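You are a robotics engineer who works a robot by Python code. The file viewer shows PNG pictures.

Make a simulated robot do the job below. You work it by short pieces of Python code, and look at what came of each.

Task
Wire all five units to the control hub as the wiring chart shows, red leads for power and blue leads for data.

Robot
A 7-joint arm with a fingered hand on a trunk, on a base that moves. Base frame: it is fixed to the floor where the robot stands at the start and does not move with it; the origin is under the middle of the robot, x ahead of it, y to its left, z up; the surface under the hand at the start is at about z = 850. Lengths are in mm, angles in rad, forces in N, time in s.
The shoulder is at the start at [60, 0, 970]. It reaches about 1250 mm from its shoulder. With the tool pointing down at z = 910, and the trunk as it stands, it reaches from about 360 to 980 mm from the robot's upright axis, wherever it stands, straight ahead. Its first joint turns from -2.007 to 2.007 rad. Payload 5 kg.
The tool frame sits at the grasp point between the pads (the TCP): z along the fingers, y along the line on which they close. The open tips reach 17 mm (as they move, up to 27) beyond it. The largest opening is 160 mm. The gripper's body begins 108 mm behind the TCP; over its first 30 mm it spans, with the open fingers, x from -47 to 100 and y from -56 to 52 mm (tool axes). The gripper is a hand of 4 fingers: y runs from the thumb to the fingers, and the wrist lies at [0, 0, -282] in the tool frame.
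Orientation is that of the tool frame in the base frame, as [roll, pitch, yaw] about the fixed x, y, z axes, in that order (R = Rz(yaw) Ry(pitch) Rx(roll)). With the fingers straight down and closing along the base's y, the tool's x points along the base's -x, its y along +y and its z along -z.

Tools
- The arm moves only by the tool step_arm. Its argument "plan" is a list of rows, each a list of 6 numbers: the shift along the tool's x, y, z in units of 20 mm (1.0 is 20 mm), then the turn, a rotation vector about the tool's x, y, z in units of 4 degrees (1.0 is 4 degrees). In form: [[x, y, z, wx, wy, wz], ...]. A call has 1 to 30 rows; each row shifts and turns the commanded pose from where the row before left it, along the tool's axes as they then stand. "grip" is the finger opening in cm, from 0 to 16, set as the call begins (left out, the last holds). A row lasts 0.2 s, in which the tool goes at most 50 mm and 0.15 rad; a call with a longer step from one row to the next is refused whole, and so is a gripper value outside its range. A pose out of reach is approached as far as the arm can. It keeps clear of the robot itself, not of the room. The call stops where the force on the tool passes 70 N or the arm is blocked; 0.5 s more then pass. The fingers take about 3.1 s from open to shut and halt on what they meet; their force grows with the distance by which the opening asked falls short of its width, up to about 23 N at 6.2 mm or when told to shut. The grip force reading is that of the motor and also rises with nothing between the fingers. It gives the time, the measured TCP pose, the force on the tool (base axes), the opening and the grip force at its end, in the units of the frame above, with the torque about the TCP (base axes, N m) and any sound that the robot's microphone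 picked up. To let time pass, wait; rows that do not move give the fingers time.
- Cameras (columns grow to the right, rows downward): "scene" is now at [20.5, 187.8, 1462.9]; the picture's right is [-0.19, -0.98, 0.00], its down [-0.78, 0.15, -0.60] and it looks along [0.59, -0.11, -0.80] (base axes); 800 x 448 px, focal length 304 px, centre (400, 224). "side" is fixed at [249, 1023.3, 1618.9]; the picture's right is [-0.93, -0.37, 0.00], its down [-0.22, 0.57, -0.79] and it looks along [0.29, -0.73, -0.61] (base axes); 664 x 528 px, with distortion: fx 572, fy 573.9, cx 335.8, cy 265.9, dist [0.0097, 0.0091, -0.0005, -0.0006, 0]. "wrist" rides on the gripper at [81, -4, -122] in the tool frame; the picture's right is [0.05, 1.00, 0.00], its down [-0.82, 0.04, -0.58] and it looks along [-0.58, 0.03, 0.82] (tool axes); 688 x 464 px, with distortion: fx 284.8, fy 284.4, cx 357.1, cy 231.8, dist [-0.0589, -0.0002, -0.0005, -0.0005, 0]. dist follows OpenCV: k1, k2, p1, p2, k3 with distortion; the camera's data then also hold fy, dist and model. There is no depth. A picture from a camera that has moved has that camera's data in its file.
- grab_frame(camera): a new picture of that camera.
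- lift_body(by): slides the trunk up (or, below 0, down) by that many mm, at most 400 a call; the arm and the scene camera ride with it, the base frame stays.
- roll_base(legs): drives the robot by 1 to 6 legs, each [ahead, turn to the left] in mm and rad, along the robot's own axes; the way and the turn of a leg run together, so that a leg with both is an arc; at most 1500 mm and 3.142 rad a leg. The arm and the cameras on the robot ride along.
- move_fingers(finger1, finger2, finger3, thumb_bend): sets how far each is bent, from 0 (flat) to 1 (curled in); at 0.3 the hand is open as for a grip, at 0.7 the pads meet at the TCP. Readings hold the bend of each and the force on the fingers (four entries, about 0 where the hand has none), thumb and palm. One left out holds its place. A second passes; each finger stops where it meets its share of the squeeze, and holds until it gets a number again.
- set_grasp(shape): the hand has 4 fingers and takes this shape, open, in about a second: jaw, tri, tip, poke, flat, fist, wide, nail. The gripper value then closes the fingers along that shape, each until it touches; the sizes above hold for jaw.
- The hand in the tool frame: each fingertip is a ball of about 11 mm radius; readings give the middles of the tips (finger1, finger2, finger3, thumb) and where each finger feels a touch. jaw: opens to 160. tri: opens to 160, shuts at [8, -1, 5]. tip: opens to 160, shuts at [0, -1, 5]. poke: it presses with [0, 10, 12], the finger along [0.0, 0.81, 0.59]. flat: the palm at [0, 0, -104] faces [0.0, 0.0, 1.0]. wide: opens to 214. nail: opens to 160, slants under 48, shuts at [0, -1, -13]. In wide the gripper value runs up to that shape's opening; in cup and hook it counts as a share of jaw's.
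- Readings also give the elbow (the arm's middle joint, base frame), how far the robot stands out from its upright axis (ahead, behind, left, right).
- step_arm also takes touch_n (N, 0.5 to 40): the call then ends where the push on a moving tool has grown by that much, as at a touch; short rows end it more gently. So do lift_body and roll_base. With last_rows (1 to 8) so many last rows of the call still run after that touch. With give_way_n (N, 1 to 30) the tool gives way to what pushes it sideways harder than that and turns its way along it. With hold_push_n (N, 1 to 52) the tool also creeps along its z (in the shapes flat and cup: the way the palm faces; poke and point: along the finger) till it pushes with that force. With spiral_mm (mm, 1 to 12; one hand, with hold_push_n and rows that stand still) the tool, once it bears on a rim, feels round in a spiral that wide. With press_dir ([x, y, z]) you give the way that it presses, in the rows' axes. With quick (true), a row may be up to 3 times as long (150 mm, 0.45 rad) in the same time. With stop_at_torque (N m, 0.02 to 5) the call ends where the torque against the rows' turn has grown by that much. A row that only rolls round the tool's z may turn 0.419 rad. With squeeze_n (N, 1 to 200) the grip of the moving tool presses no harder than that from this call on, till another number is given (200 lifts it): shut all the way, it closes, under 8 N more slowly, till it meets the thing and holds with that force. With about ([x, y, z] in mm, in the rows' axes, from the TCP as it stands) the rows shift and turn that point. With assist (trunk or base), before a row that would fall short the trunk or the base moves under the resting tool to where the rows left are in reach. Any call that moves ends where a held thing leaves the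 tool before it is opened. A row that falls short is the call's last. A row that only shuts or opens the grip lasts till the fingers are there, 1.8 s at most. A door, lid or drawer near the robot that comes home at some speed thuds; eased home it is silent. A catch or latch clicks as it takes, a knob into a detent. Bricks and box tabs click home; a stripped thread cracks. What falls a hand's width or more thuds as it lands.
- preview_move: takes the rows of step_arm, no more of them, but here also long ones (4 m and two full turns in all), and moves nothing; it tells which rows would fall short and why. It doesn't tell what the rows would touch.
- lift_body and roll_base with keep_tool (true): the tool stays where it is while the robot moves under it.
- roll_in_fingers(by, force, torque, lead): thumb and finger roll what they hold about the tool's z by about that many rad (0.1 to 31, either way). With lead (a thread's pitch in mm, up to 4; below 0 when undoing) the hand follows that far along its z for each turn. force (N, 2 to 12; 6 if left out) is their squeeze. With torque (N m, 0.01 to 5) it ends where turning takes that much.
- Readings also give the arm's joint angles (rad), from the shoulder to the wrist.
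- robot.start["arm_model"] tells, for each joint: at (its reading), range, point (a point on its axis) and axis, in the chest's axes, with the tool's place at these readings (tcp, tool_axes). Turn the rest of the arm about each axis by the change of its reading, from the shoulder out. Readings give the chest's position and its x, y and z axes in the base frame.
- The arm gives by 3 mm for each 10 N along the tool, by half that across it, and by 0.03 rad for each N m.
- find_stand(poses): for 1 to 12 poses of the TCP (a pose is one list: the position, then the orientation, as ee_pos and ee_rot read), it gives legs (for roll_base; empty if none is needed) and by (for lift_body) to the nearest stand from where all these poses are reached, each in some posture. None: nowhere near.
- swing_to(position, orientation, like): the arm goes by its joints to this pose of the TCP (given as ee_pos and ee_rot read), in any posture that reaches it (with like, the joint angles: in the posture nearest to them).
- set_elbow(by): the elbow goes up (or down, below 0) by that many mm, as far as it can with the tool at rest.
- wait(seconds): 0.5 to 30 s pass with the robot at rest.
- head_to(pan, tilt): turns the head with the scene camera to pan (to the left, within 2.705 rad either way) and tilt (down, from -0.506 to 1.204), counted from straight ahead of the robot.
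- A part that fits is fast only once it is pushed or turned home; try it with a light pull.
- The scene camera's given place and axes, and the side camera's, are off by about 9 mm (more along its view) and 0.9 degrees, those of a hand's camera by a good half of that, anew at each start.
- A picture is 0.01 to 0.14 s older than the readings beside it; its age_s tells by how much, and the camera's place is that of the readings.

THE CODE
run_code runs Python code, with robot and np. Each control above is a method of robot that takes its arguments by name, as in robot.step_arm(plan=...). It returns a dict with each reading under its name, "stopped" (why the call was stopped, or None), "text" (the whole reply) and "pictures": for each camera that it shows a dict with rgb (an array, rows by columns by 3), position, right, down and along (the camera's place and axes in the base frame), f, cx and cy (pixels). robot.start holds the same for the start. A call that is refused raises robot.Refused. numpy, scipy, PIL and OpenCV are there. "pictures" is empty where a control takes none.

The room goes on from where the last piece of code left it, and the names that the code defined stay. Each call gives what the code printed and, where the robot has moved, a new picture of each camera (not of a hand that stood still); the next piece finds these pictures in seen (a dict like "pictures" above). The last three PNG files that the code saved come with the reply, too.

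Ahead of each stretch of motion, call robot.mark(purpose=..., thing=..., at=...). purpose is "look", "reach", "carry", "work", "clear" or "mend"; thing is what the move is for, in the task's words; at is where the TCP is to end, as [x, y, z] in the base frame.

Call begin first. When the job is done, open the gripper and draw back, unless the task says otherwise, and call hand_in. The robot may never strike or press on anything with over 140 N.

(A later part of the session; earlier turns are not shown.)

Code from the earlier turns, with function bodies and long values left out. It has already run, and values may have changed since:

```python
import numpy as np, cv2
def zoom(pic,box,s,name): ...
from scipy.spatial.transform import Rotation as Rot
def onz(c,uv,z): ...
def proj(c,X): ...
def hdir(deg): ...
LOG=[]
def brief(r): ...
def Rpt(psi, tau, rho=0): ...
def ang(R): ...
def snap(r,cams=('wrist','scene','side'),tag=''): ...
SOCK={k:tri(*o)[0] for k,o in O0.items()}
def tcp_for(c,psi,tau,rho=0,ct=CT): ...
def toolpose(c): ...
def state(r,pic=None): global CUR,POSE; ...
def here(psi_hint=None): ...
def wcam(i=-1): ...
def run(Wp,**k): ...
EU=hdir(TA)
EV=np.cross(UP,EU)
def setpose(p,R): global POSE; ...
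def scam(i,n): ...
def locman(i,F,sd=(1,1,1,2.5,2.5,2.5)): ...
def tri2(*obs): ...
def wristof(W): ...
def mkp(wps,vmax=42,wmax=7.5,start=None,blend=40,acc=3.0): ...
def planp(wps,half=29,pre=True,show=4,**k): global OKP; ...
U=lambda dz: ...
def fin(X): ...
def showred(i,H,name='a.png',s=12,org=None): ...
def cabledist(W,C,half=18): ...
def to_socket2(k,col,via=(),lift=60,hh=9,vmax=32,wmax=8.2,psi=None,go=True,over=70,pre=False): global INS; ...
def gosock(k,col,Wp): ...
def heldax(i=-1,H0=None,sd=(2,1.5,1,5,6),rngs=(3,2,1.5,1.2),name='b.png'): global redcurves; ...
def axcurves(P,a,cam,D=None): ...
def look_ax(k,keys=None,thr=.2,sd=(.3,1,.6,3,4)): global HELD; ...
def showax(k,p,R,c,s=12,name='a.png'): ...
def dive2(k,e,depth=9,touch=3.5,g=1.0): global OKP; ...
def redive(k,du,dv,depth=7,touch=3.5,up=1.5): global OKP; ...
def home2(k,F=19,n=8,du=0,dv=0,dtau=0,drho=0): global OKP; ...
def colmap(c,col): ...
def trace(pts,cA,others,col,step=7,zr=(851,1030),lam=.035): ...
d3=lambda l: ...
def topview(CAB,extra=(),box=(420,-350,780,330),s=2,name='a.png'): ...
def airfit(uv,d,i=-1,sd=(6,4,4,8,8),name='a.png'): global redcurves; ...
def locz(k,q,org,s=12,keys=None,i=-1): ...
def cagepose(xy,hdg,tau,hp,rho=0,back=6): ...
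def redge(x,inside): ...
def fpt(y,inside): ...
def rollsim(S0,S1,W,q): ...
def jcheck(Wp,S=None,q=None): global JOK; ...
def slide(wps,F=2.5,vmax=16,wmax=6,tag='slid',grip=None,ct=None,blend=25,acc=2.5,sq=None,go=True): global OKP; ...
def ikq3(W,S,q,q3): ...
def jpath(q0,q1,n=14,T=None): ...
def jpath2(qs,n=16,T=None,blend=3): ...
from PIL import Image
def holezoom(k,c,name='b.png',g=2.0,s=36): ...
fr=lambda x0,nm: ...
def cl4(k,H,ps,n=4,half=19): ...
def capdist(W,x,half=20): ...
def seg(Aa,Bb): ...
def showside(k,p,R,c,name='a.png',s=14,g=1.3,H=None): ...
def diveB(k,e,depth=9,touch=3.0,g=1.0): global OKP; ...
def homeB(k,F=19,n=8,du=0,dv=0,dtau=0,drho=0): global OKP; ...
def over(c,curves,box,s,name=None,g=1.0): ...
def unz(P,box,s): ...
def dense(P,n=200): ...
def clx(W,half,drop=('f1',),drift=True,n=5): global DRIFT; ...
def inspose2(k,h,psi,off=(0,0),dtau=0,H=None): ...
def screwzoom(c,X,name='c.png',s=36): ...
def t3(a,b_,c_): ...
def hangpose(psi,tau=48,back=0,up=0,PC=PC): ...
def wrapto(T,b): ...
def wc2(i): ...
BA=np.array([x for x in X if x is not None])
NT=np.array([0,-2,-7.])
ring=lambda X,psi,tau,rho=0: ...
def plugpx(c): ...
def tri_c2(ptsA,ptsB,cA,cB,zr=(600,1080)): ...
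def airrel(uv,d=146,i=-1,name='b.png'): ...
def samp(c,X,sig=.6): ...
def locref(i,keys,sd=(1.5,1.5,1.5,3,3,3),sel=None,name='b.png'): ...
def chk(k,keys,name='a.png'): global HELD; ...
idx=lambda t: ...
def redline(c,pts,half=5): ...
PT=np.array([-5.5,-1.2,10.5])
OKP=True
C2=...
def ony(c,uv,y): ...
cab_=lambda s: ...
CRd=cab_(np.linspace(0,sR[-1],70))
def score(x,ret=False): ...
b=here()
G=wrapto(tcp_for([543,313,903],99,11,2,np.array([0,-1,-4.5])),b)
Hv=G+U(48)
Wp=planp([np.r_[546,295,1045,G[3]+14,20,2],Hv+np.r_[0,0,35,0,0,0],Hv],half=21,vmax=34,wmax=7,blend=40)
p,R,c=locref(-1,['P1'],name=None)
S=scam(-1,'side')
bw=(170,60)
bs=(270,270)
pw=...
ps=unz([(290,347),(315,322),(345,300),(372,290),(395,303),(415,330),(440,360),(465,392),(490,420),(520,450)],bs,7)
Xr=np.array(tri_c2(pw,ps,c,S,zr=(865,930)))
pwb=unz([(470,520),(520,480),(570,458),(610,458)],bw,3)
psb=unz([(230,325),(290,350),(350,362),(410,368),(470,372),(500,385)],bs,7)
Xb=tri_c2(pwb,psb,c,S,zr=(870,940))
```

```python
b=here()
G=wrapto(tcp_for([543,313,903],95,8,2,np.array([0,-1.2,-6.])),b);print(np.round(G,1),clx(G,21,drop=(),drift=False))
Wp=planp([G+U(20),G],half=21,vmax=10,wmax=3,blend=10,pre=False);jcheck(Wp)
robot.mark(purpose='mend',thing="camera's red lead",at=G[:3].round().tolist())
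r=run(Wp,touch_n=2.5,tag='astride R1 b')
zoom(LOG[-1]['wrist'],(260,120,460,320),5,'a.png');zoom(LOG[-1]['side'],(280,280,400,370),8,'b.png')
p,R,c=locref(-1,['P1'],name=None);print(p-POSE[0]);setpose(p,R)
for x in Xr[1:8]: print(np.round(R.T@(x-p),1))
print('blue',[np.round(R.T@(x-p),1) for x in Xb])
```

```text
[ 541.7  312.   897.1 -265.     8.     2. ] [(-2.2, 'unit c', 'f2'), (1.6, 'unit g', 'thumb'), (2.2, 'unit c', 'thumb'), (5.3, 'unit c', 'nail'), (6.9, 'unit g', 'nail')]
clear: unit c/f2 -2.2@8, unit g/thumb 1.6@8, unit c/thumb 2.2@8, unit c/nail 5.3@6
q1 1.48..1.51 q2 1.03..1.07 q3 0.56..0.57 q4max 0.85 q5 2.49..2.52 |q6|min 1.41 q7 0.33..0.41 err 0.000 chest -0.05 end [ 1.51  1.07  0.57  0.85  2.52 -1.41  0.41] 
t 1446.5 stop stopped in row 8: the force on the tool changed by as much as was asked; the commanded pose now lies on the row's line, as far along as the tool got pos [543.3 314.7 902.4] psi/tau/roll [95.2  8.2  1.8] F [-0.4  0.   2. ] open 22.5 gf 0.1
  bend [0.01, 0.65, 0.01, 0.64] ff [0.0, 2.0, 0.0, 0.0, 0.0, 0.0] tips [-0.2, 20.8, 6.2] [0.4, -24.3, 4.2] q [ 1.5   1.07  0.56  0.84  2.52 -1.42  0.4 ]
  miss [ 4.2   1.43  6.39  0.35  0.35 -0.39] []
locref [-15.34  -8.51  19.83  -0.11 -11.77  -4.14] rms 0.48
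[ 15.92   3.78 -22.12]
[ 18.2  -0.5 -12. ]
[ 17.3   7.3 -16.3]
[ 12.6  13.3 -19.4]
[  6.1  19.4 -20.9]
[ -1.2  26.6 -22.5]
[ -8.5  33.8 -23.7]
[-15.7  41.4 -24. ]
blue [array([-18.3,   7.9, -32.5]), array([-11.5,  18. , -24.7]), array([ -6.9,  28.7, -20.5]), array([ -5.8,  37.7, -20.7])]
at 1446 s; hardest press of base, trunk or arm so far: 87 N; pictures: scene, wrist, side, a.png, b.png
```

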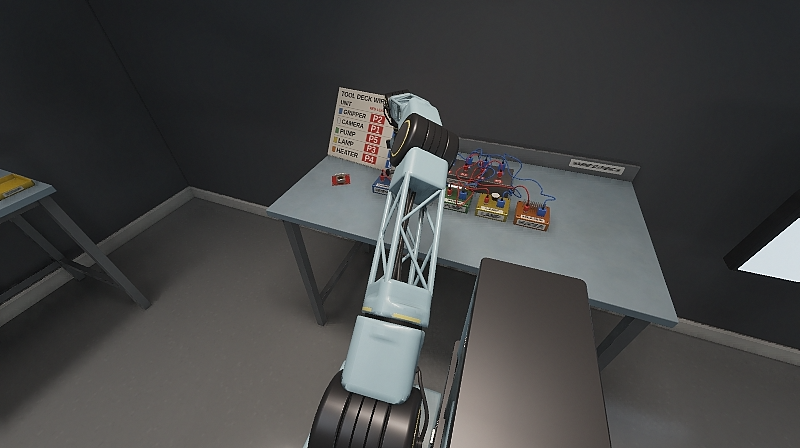

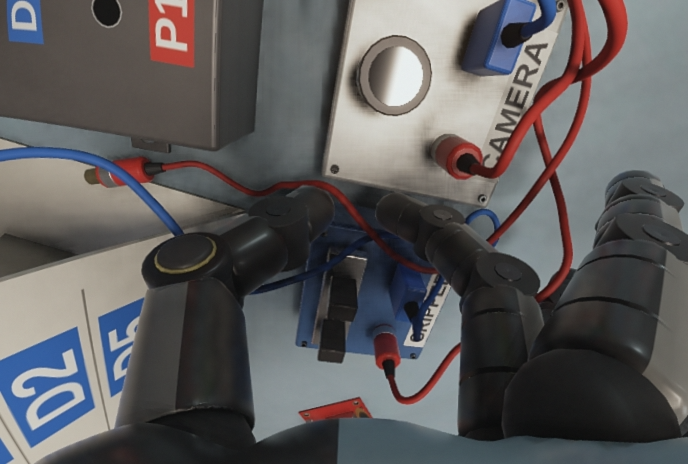

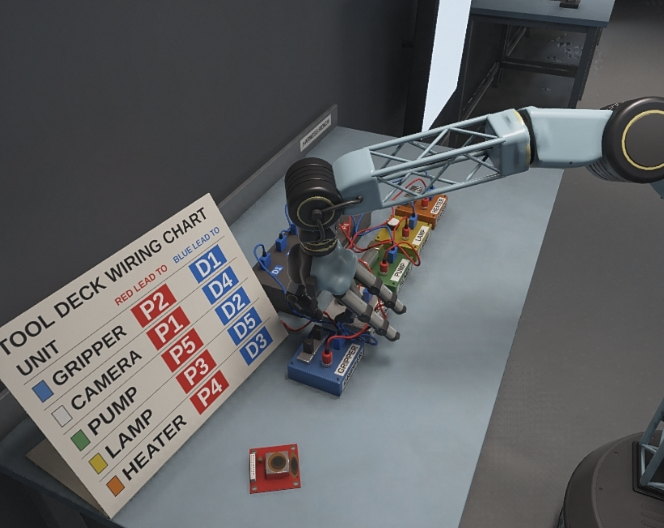

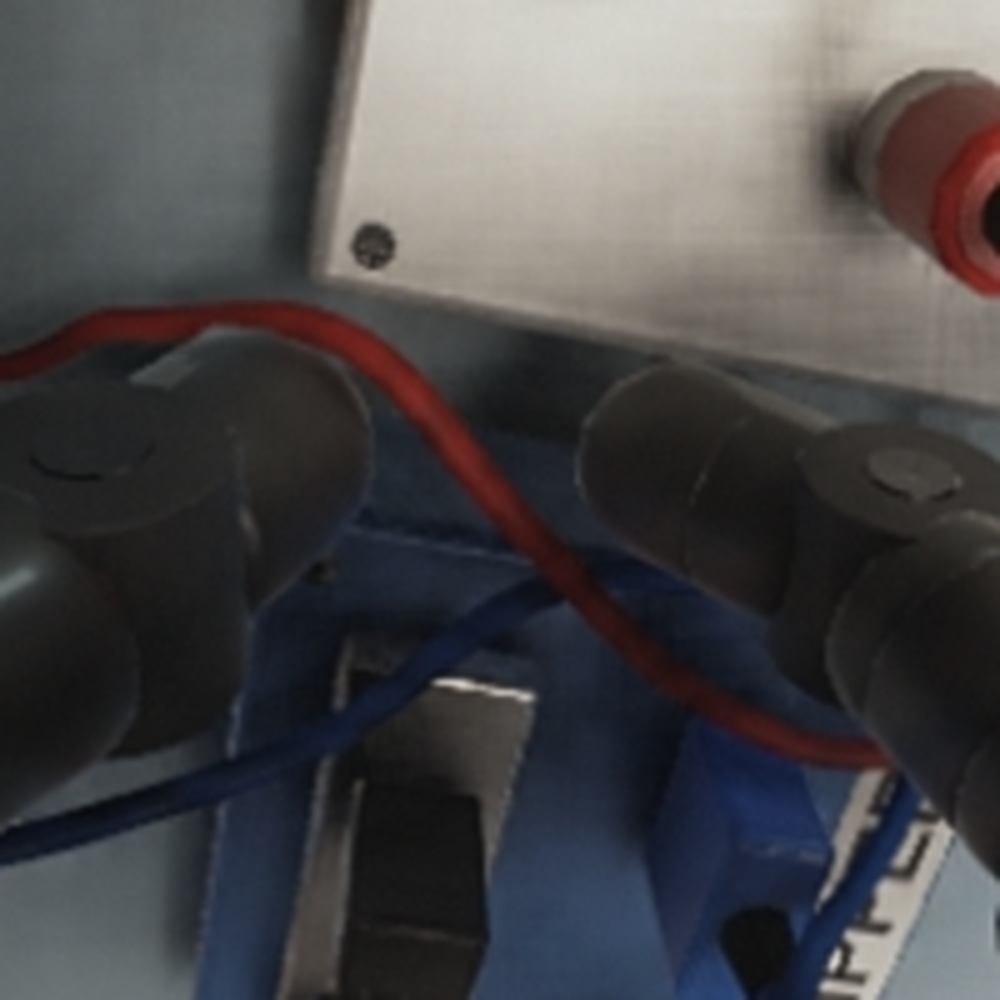

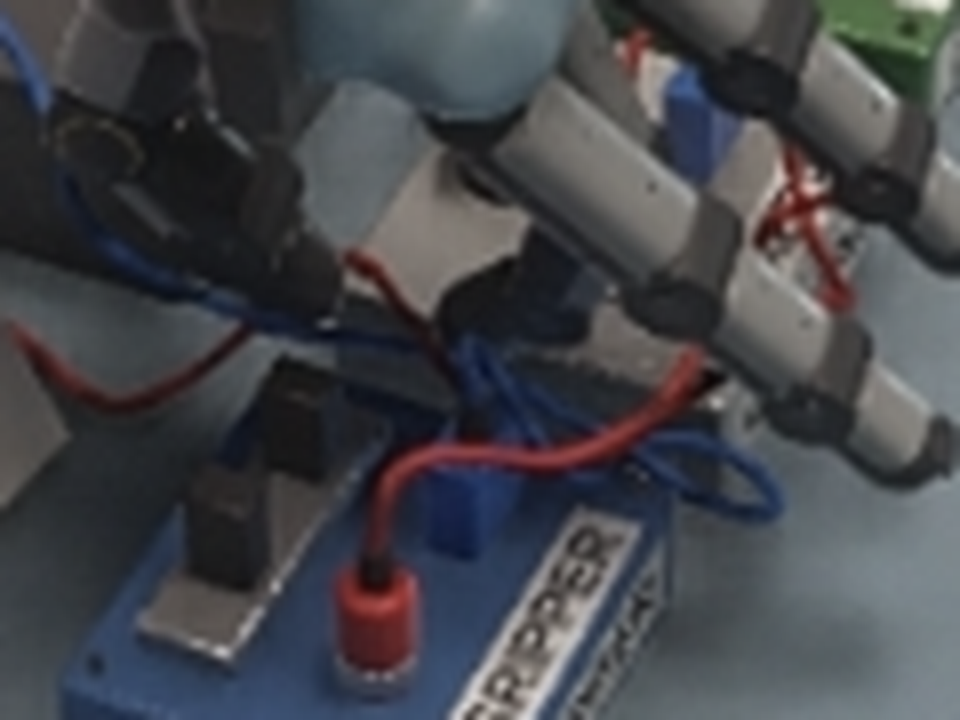

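```python
c0=wcam(-2);p_,R_,c0=locref(-2,['P1'],name=None)
scr=onz(c0,unz((490,285),(170,60),3),887.3);scr2=onz(c0,unz((841,382),(170,60),3),887.3);print(scr,scr2)
w=wcam(-1);print(proj(w,np.array([scr,scr2])))
zoom(LOG[-1]['wrist'],(470,187,494,211),20,'a.png')
p,R,c=locman(-1,{tuple(scr):unz((373,246),(260,120),5),tuple(scr2):(482.6,198.8)},sd=(2,2,1,2.5,2.5,2.5));print(p-toolpose(LOG[-1]['wrist'])[0]);setpose(p,R);print(here())
for x in Xr[1:8]: print(np.round(R.T@(x-p),1))
print('tips',[np.round(p+R@np.array(CUR['fingertips'][k]),1) for k in (1,3)],'touch',CUR.get('touch'),np.round(p+R@np.array(CUR['touch'][1]),1))
```

```text
locref [ 2.   -0.57 -0.87  0.92  2.41 -0.23] rms 0.36
[557.02 292.79 887.3 ] [471.29 297.71 887.3 ]
[[340.24 165.63]
 [487.02 195.55]]
locman [ 3.07 -1.87  1.05  0.39  0.39 -0.61] [ 0.1  0.1 -0.1 -0.1]
[-2.98 -1.69 -1.69]
[ 542.89  311.79  901.8  -264.61    8.37    1.62]
[ 11.7 -20.2   7.1]
[ 10.8 -12.4   3. ]
[ 6.1 -6.3 -0.1]
[-0.5 -0.3 -1.6]
[-7.8  6.9 -3. ]
[-15.1  14.2  -4.1]
[-22.4  21.8  -4.4]
tips [array([522.1, 309.1, 896.2]), array([567.1, 313.1, 897. ])] touch [None, [5.7, 19.4, 18.3], None, None] [523.9 301.7 885.1]
at 1446 s; hardest press of base, trunk or arm so far: 87 N; pictures: a.png
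```

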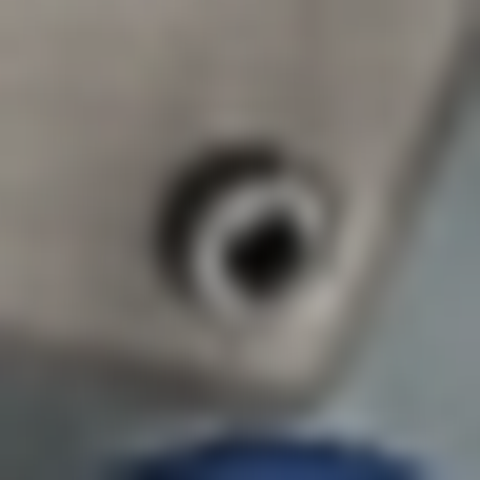

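```python
b=here()
G=wrapto(np.r_[542.3,314.0,897.6,90.5,4,1.5],b);print(np.round(G-b,1))
W=np.array([b,b+(G-b)*[.5,.6,-.1,.6,.6,.5],b+(G-b)*[1,1,.1,1,1,1],b+(G-b)*[1,1,.55,1,1,1],G,G]);OKP=True
r=run(W,touch_n=3,tag='astride R1 c')
zoom(LOG[-1]['wrist'],(260,120,460,320),5,'a.png')
w=wcam(-1);q=proj(w,np.array([scr,scr2]))+[-5,3.5];print(q)
ims=[np.array(Image.fromarray(LOG[-1]['wrist']['rgb']).crop((int(a_)-12,int(b_)-12,int(a_)+12,int(b_)+12)).resize((480,480),Image.BICUBIC)) for a_,b_ in q];Image.fromarray(np.hstack(ims)).save('b.png');print(q.astype(int)-12,r.get('touch'))
```

```text
[-0.6  2.2 -4.2 -4.9 -4.4 -0.1]
t 1447.6 stop None pos [544.  318.2 898.9] psi/tau/roll [90.2  3.8  1.9] F [0.2 0.3 1.4] open 23.1 gf 0.1
  bend [0.01, 0.65, 0.01, 0.64] ff [0.1, 0.0, 0.0, 0.0, 0.6, 0.0] tips [-0.2, 20.8, 6.2] [0.4, -24.3, 4.2] q [ 1.56  1.08  0.65  0.85  2.52 -1.41  0.48]
  miss [ 3.83  3.85  0.48 -0.43 -0.27  0.34] []
[[331.68 164.48]
 [491.67 181.79]]
[[319 152]
 [479 169]] [None, None, None, [-9.4, -23.0, 11.0]]
at 1448 s; hardest press of base, trunk or arm so far: 87 N; pictures: scene, wrist, side, a.png, b.png
```

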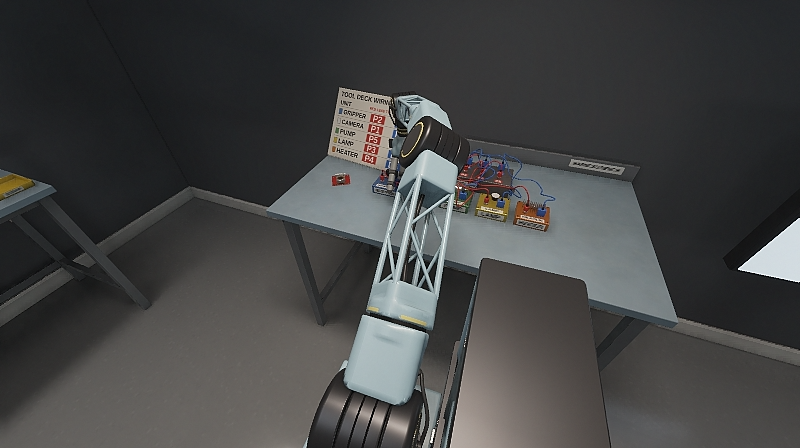

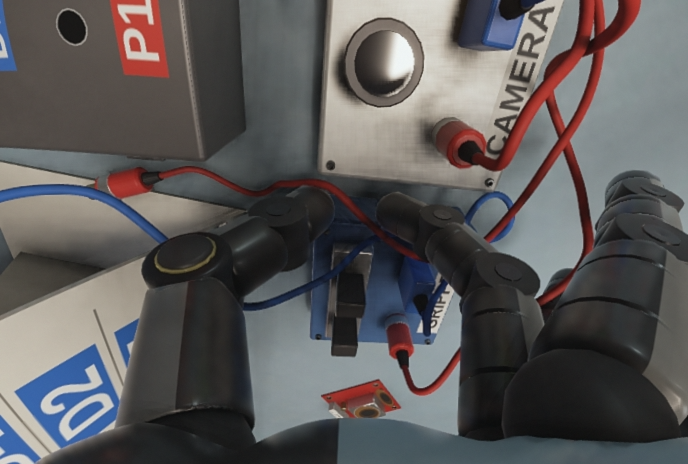

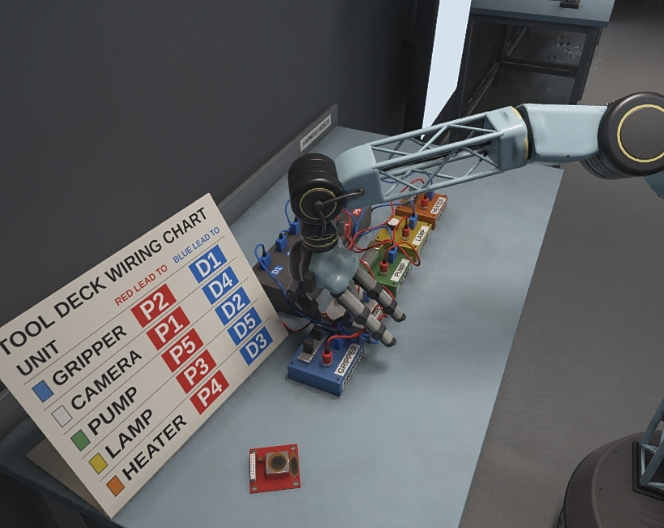

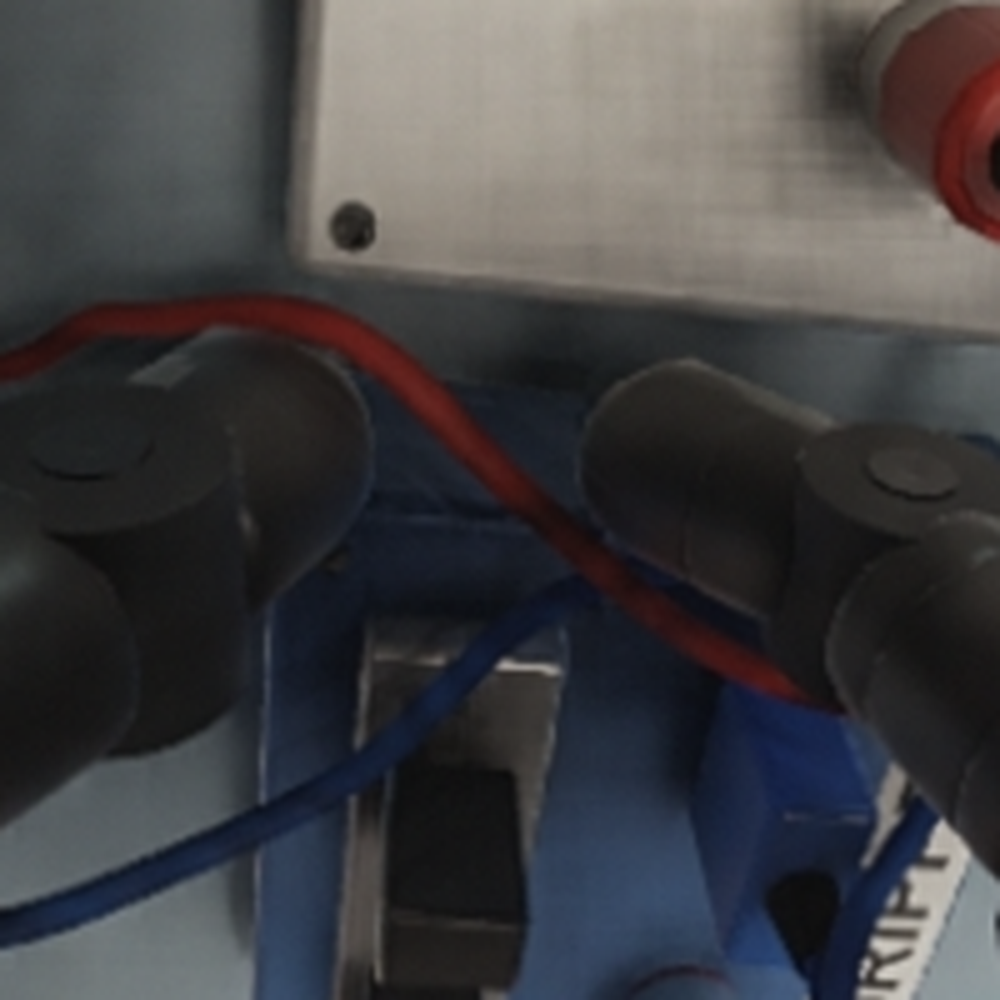

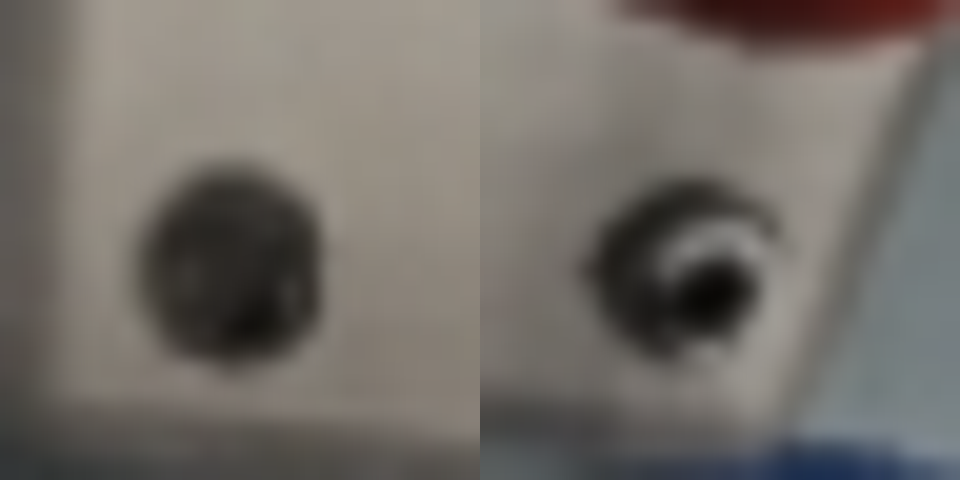

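```python
r=state(robot.move_fingers(finger1=0,finger2=.74,finger3=0,thumb_bend=.715));brief(r);print(r.get('touch'));snap(r,tag='ring R1 b')
zoom(LOG[-1]['wrist'],(260,120,460,320),5,'a.png')
```

```text
t 1448.6 stop None pos [543.9 317.9 899. ] psi/tau/roll [90.2  3.7  1.9] F [ 0.26 -0.64  0.6 ] open 130.3 gf 1.0
  bend [0.01, 0.73, 0.0, 0.7] ff [0.0, 0.0, 0.0, 0.1, 1.5, 0.1] tips [0.0, 5.0, 2.4] [-0.2, -14.8, 5.1] q [ 1.56  1.08  0.65  0.85  2.52 -1.41  0.48]
[None, None, None, [-9.5, -14.0, 10.6]]
at 1449 s; hardest press of base, trunk or arm so far: 87 N; pictures: scene, wrist, side, a.png
```

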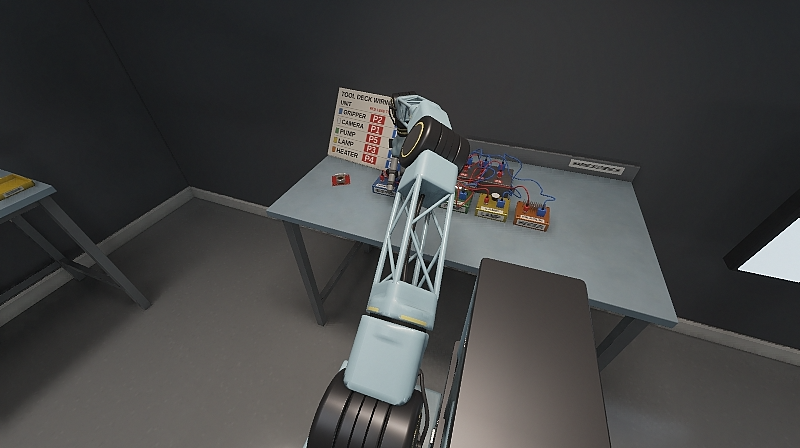

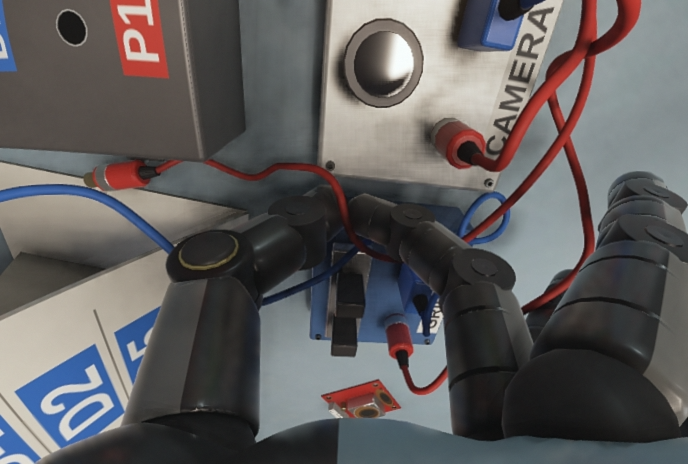

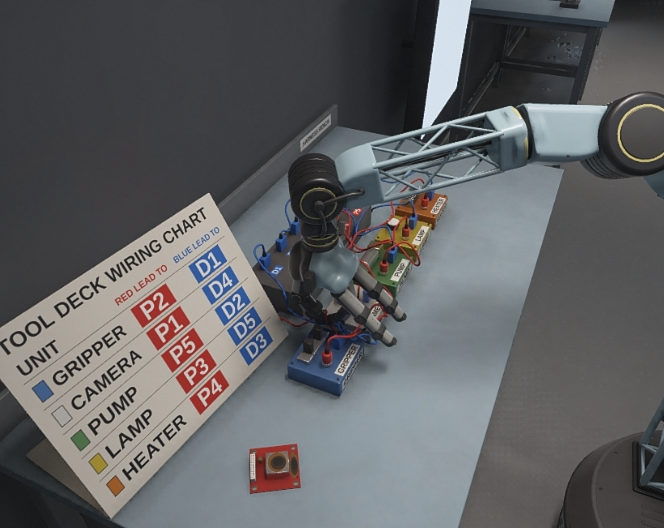

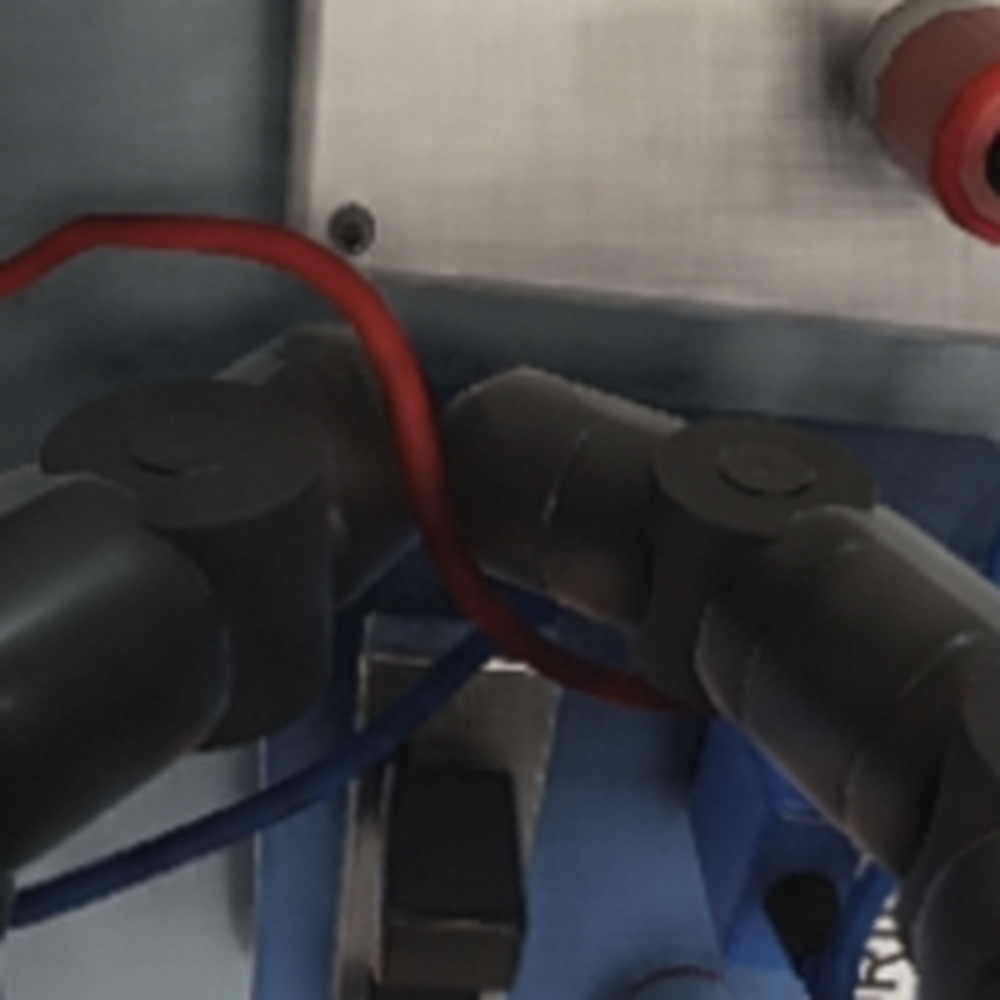

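```python
setpose(POSE[0]+[-3,-1.7,-1],POSE[1]);b=here()
W0=b+[0,-1.5,18,0,0,0];W1=ring((556,308,985),96,10,2);W2=ring((566,305,1050),102,16,2);W3=ring((548,305,1130),110,20,0)
Wp=planp([W0,W1,W2,W3],half=10,vmax=22,wmax=4,blend=25);jcheck(Wp);print(clx(Wp[3:],10,drop=(),drift=False))
if OKP and JOK:
    robot.mark(purpose='mend',thing="camera's red lead",at=W3[:3].round().tolist())
    r=run(Wp,touch_n=2.8,tag='R1 lifted b')
    zoom(LOG[-1]['side'],(240,160,440,400),4,'a.png')
```

```text
clear: unit g/thumb 0.2@0, unit g/f2 2.3@0, unit c/f2 3.7@0, unit c/thumb 3.9@0
13 rows; every row is in reach
q1 1.39..1.56 q2 0.96..1.10 q3 0.58..0.65 q4max 0.85 q5 2.32..2.52 |q6|min 1.40 q7 0.07..0.49 err 0.000 chest -0.01 end [ 1.4   0.96  0.58  0.58  2.32 -1.71  0.07] 
[(21.7, 'feat g', 'thumb'), (24.5, 'feat g', 'f2'), (24.6, 'feat g', 'nail')]
t 1458.7 stop None pos [ 546.4  301.  1128.1] psi/tau/roll [109.9  19.7  -0.2] F [ 0.  -0.5  0. ] open 130.1 gf 0.0
  bend [0.01, 0.73, 0.0, 0.7] ff [0.0, 0.0, 0.1, 0.0, 0.1, 0.1] tips [-0.1, 3.9, 2.0] [-0.2, -14.8, 5.1] q [ 1.41  0.95  0.61  0.59  2.31 -1.71  0.08]
  miss [ 0.72 -0.42  2.6  -0.07 -0.4  -0.27] []
at 1459 s; hardest press of base, trunk or arm so far: 87 N; pictures: scene, wrist, side, a.png
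```

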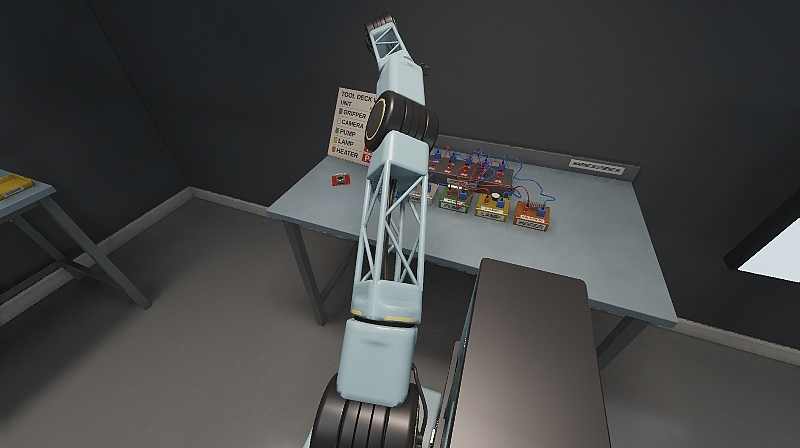

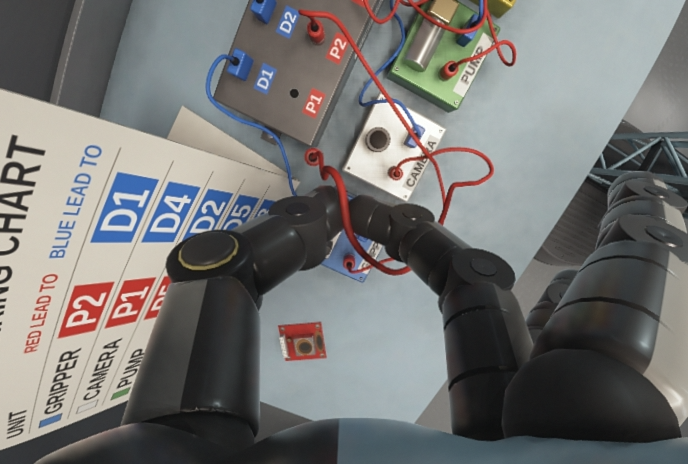

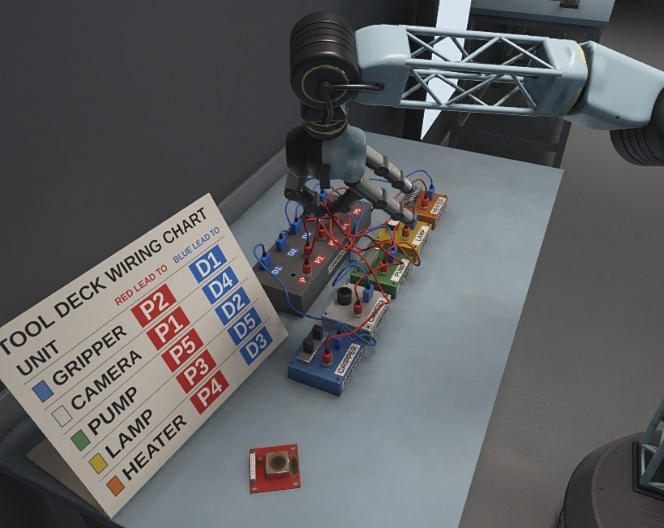

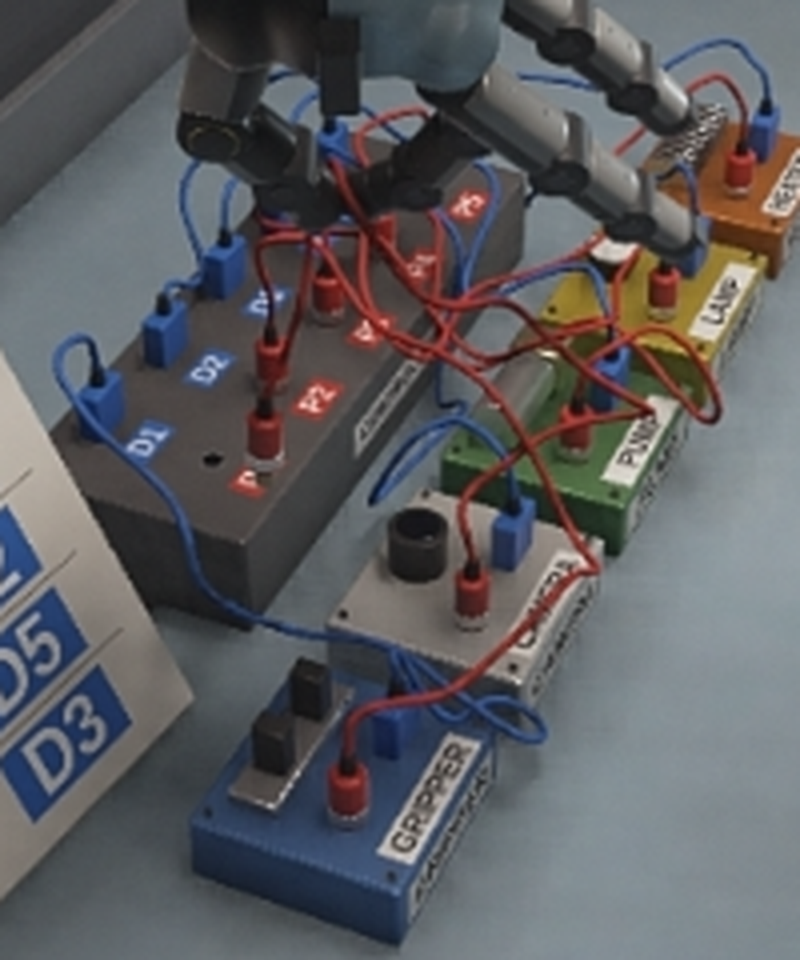

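```python
snap(CUR);A=wcam(-1);S=scam(-1,'side');box=(240,160)
zoom(LOG[-1]['wrist'],(285,120,505,290),4,'a.png');zoom(LOG[-1]['side'],(290,185,420,320),7,'b.png')
b=here();print('ring',b[:3]+Rpt(*b[3:])@NT)
print('boot',tri2((A,(314,157)),(S,unz((266,420),box,4))))
E=fpt(300,-22);print(E)
W1=ring((440,295,1150),92,14,0);W2=ring((E[0]+22,E[1]-3,1075),58,8,0);W3=ring((E[0],E[1],990),52,6,0);W4=ring((E[0],E[1],885),52,6,0)
Wp=planp([W1,W2,W3,W4],half=10,vmax=24,wmax=4,blend=45);jcheck(Wp)
print(clx(Wp[-1],30,drop=()))
```

```text
ring [ 548.71  304.52 1132.62]
boot (array([593.11, 291.78, 992.4 ]), [0.2, 0.2])
[201.31 300.77 850.3 ]
clear: table/nail 15.0@25, table/thumb 17.6@25, table/f2 30.2@25, table/f3d 80.9@25
25 rows; every row is in reach
q1 1.41..2.00 q2 0.56..0.96 q3 0.61..1.18 q4max 2.01 q5 2.31..2.52 |q6|min 0.98 q7 0.07..1.64 err 0.086 chest 0.23 end [ 1.95  0.65  0.99  2.01  2.44 -0.98  1.64]   <-- CHEST
[(8.5, 'table', 'nail'), (11.3, 'table', 'thumb')]
at 1464 s; hardest press of base, trunk or arm so far: 87 N; pictures: scene, wrist, side, a.png, b.png
```

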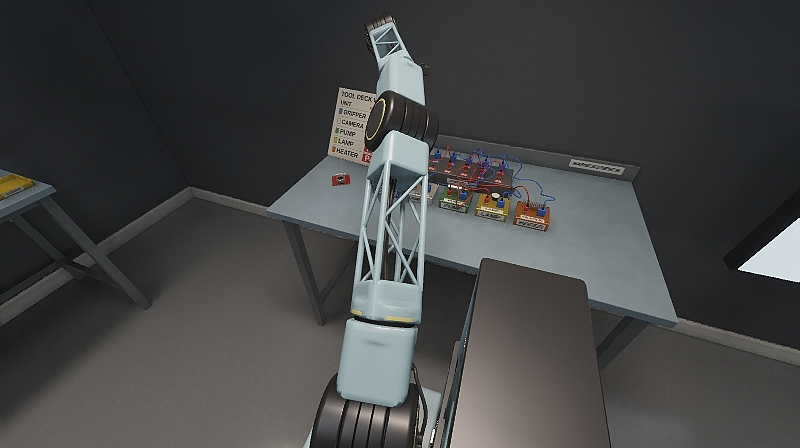

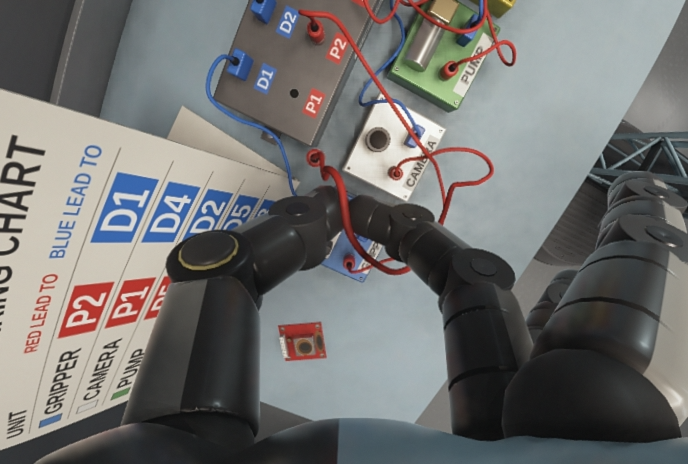

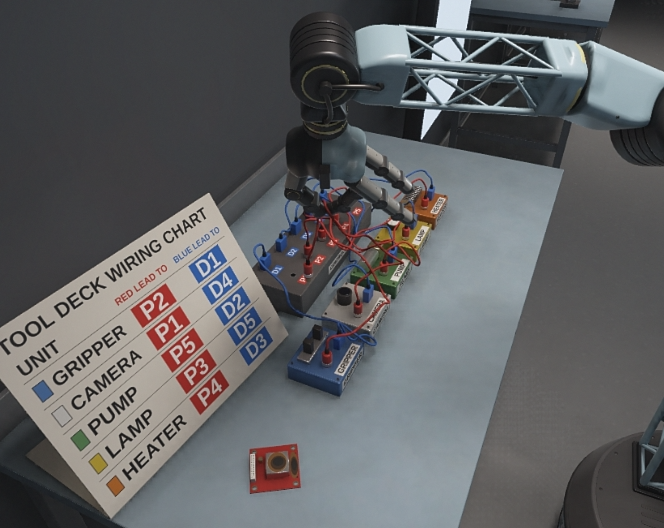

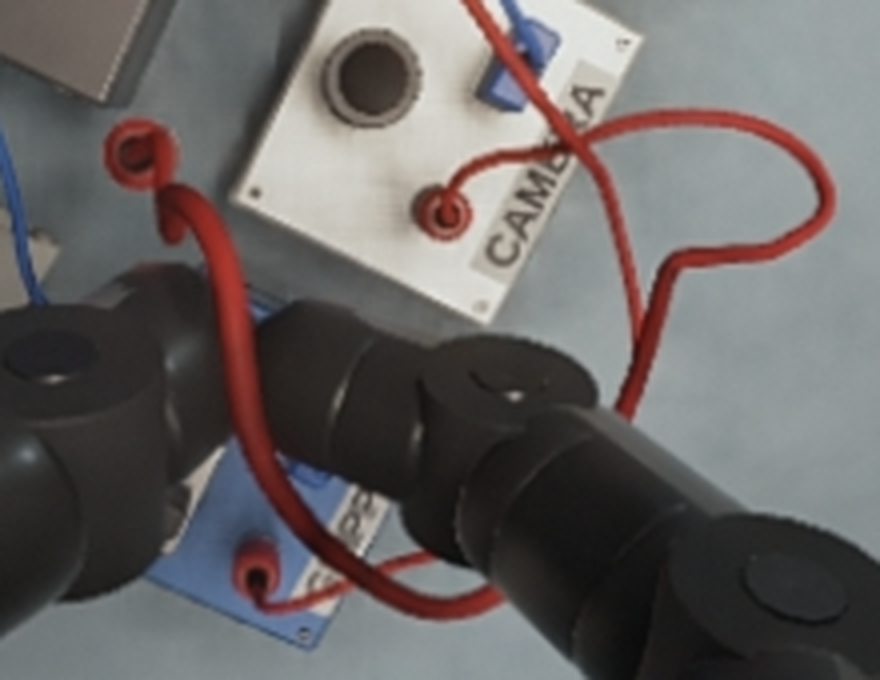

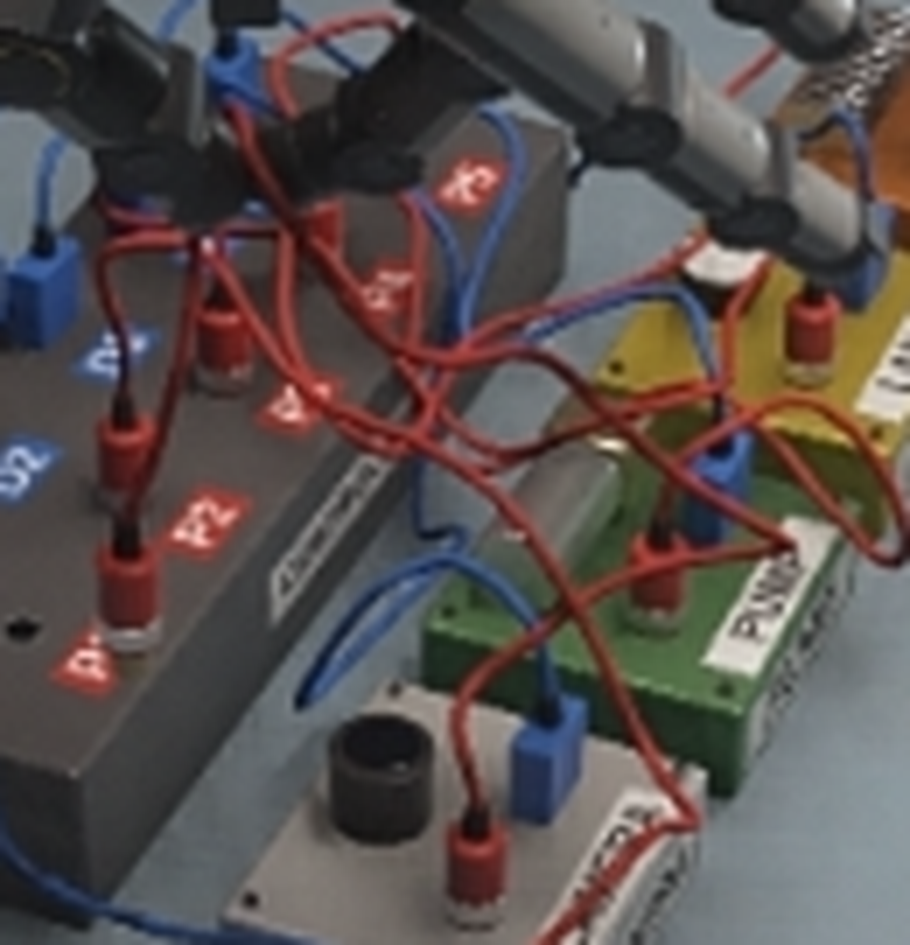

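```python
b=here()
def ringU(X,psi,tau,rho=0): return tcp_for(np.array(X,float),psi-360,tau,rho,NT)
for tau,rho in [(-14,0),(-18,6),(-10,-6)]:
    W1=ringU((470,300,1158),150,12,-10);W2=ringU((370,290,1135),220,-4,-12);W3=ringU((252,272,1062),282,tau,rho);W4=ringU((236,272,950),284,tau,rho);W5=ringU((200,272,872),284,tau,rho)
    Wp=mkp([W1,W2,W3,W4,W5],vmax=24,wmax=6,blend=45);print(len(Wp));jcheck(Wp);print(clx(Wp[-1],25,drop=(),drift=False))
    H=tcp_for(np.array((205,275,680.)),166-360,48,2,PT)+np.r_[22*hdir(166),0,0,0]
    jcheck(mkp([W1,W2,W3,W4,W5,np.r_[140,285,850,235-360,5,-15],np.r_[140,290,760,180-360,36,0],H]))
```

```text
42
q1 1.41..2.00 q2 0.48..0.96 q3 0.61..1.31 q4max 2.08 q5 2.23..2.52 |q6|min 0.98 q7 -2.49..0.07 err 0.010 chest 0.32 end [ 1.89  0.61  0.93  2.08  2.23 -0.98 -2.23]   <-- CHEST
[(-1.9, 'table', 'f2'), (9.3, 'table', 'f1'), (23.8, 'table', 'f3')]
q1 1.09..2.00 q2 0.39..0.96 q3 -0.32..1.31 q4max 2.51 q5 2.25..2.52 |q6|min 0.02 q7 -2.47..0.07 err 0.566 chest 0.32 end [ 1.09  0.66 -0.32  2.38  2.52  0.41 -0.57]   <-- CHEST
42
q1 1.41..2.00 q2 0.44..0.96 q3 0.61..1.31 q4max 2.14 q5 2.09..2.52 |q6|min 0.95 q7 -2.38..0.07 err 0.010 chest 0.32 end [ 1.86  0.58  0.92  2.14  2.09 -0.95 -2.06]   <-- CHEST
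[(1.1, 'table', 'f2'), (20.2, 'table', 'f1')]
q1 1.09..2.00 q2 0.38..0.96 q3 -0.32..1.31 q4max 2.51 q5 2.13..2.52 |q6|min 0.03 q7 -2.39..0.07 err 0.566 chest 0.32 end [ 1.09  0.66 -0.32  2.38  2.52  0.41 -0.57]   <-- CHEST
42
q1 1.41..2.00 q2 0.55..0.96 q3 0.61..1.30 q4max 2.02 q5 2.31..2.52 |q6|min 1.04 q7 -2.54..0.07 err 0.020 chest 0.32 end [ 1.92  0.66  0.95  2.02  2.34 -1.04 -2.36]   <-- CHEST
[(-4.7, 'table', 'f2'), (-1.7, 'table', 'f1'), (8.7, 'table', 'f3')]
q1 1.09..2.00 q2 0.38..0.96 q3 -0.32..1.31 q4max 2.51 q5 2.31..2.52 |q6|min 0.03 q7 -2.55..0.07 err 0.566 chest 0.32 end [ 1.09  0.66 -0.32  2.38  2.52  0.41 -0.57]   <-- CHEST
at 1464 s; hardest press of base, trunk or arm so far: 87 N; pictures: none, as the robot has not moved
```

```python
def spin(X,psi,hd=150,tilt=20):
    Rm=Rpt(hd,tilt,0)@Rot.from_euler('z',-(psi-hd),degrees=True).as_matrix();a=ang(Rm);a[0]+=360*np.round((psi-360-a[0])/360)
    return np.r_[np.array(X,float)-Rm@NT,a]
b=here()
for hd,tilt in [(150,20),(135,22),(120,22)]:
    W1=spin((470,300,1158),150,125,20);W2=spin((370,290,1135),218,hd-5,tilt);W3=spin((250,276,1062),282,hd,tilt);W4=spin((228,276,960),284,hd,tilt);W5=spin((190,276,900),284,hd,tilt)
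    Wp=mkp([W1,W2,W3,W4,W5],vmax=24,wmax=6,blend=45);print(len(Wp),np.round(W5));jcheck(Wp);print(clx(Wp[-1],25,drop=(),drift=False))
    H=tcp_for(np.array((205,275,680.)),166-360,48,2,PT)+np.r_[22*hdir(166),0,0,0]
    jcheck(mkp([W1,W2,W3,W4,W5,spin((130,290,900),235,hd,tilt),spin((140,290,790),175,160,34),H]))
```

```text
39 [194. 275. 894. -74. -14.  14.]
q1 1.41..2.00 q2 0.27..0.96 q3 0.61..1.12 q4max 2.25 q5 2.12..2.48 |q6|min 0.69 q7 -2.46..0.07 err 0.000 chest 0.20 end [ 1.82  0.39  0.81  2.25  2.12 -0.69 -2.07]   <-- CHEST
[]
q1 1.30..2.00 q2 0.27..0.96 q3 0.38..1.12 q4max 2.50 q5 0.84..2.48 |q6|min 0.50 q7 -2.46..1.44 err 0.000 chest 0.20 end [ 1.3   0.91  0.38  2.45  0.84 -1.18  1.44]   <-- CHEST
39 [194. 275. 894. -74. -19.  11.]
q1 1.41..2.00 q2 0.36..0.96 q3 0.61..1.15 q4max 2.21 q5 2.07..2.35 |q6|min 0.88 q7 -2.35..0.07 err 0.000 chest 0.20 end [ 1.85  0.47  0.92  2.21  2.07 -0.88 -2.01]   <-- CHEST
[]
q1 1.37..2.00 q2 0.35..0.96 q3 0.44..1.15 q4max 2.50 q5 0.84..2.36 |q6|min 0.61 q7 -2.34..1.40 err 0.000 chest 0.20 end [ 1.37  0.93  0.44  2.45  0.84 -1.22  1.4 ]   <-- CHEST
39 [193. 274. 894. -75. -21.   6.]
q1 1.41..2.00 q2 0.46..0.96 q3 0.61..1.19 q4max 2.14 q5 2.08..2.32 |q6|min 1.05 q7 -2.32..0.07 err 0.000 chest 0.21 end [ 1.89  0.57  1.01  2.14  2.08 -1.05 -2.04]   <-- CHEST
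[]
q1 1.40..2.00 q2 0.41..0.96 q3 0.47..1.19 q4max 2.50 q5 0.84..2.32 |q6|min 0.65 q7 -2.32..1.38 err 0.000 chest 0.21 end [ 1.4   0.94  0.47  2.45  0.84 -1.24  1.38]   <-- CHEST
at 1464 s; hardest press of base, trunk or arm so far: 87 N; pictures: none, as the robot has not moved
```

```python
hd,tilt=135,22
W1=spin((470,300,1158),150,125,20);W2=spin((385,292,1138),212,hd-5,tilt)
Wp=planp([W1,W2],half=10,vmax=24,wmax=6,blend=45);Q=jcheck(Wp);print(np.round(np.sin(Q[:,1])*np.sin(Q[:,0]-1.571),2))
if OKP and JOK:
    robot.mark(purpose='mend',thing="camera's red lead",at=[190,276,900])
    r=run(Wp,tag='R1 turning')
    zoom(LOG[-1]['side'],(280,150,520,400),4,'a.png')
```

```text
clear: chart/thumb 161.5@0, chart/nail 163.9@0, chart/f2 179.8@0, plug cP/f3d 191.8@0
20 rows; every row is in reach
q1 1.41..1.83 q2 0.57..0.96 q3 0.61..0.99 q4max 1.46 q5 2.27..2.32 |q6|min 1.39 q7 -1.31..0.07 err 0.000 chest 0.14 end [ 1.83  0.57  0.99  1.46  2.27 -1.39 -1.31] 
[-0.13 -0.12 -0.11 -0.08 -0.05 -0.03 -0.01  0.01  0.03  0.04  0.05  0.06  0.07  0.08  0.09  0.1   0.11  0.12  0.13  0.14  0.14]
t 1470.6 stop None pos [ 387.3  287.9 1132.2] psi/tau/roll [-148.4    3.1   21.9] F [ 0.3 -0.2 -0.2] open 130.1 gf 0.0
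  bend [0.01, 0.73, 0.0, 0.7] ff [0.0, 0.0, 0.1, 0.0, 0.1, 0.0] tips [-0.1, 3.9, 2.0] [-0.2, -14.8, 5.1] q [ 1.79  0.54  0.92  1.46  2.31 -1.37 -1.34]
  miss [-0.49  0.77 -0.12  0.08 -0.18  0.27] []
at 1471 s; hardest press of base, trunk or arm so far: 87 N; pictures: scene, wrist, side, a.png
```

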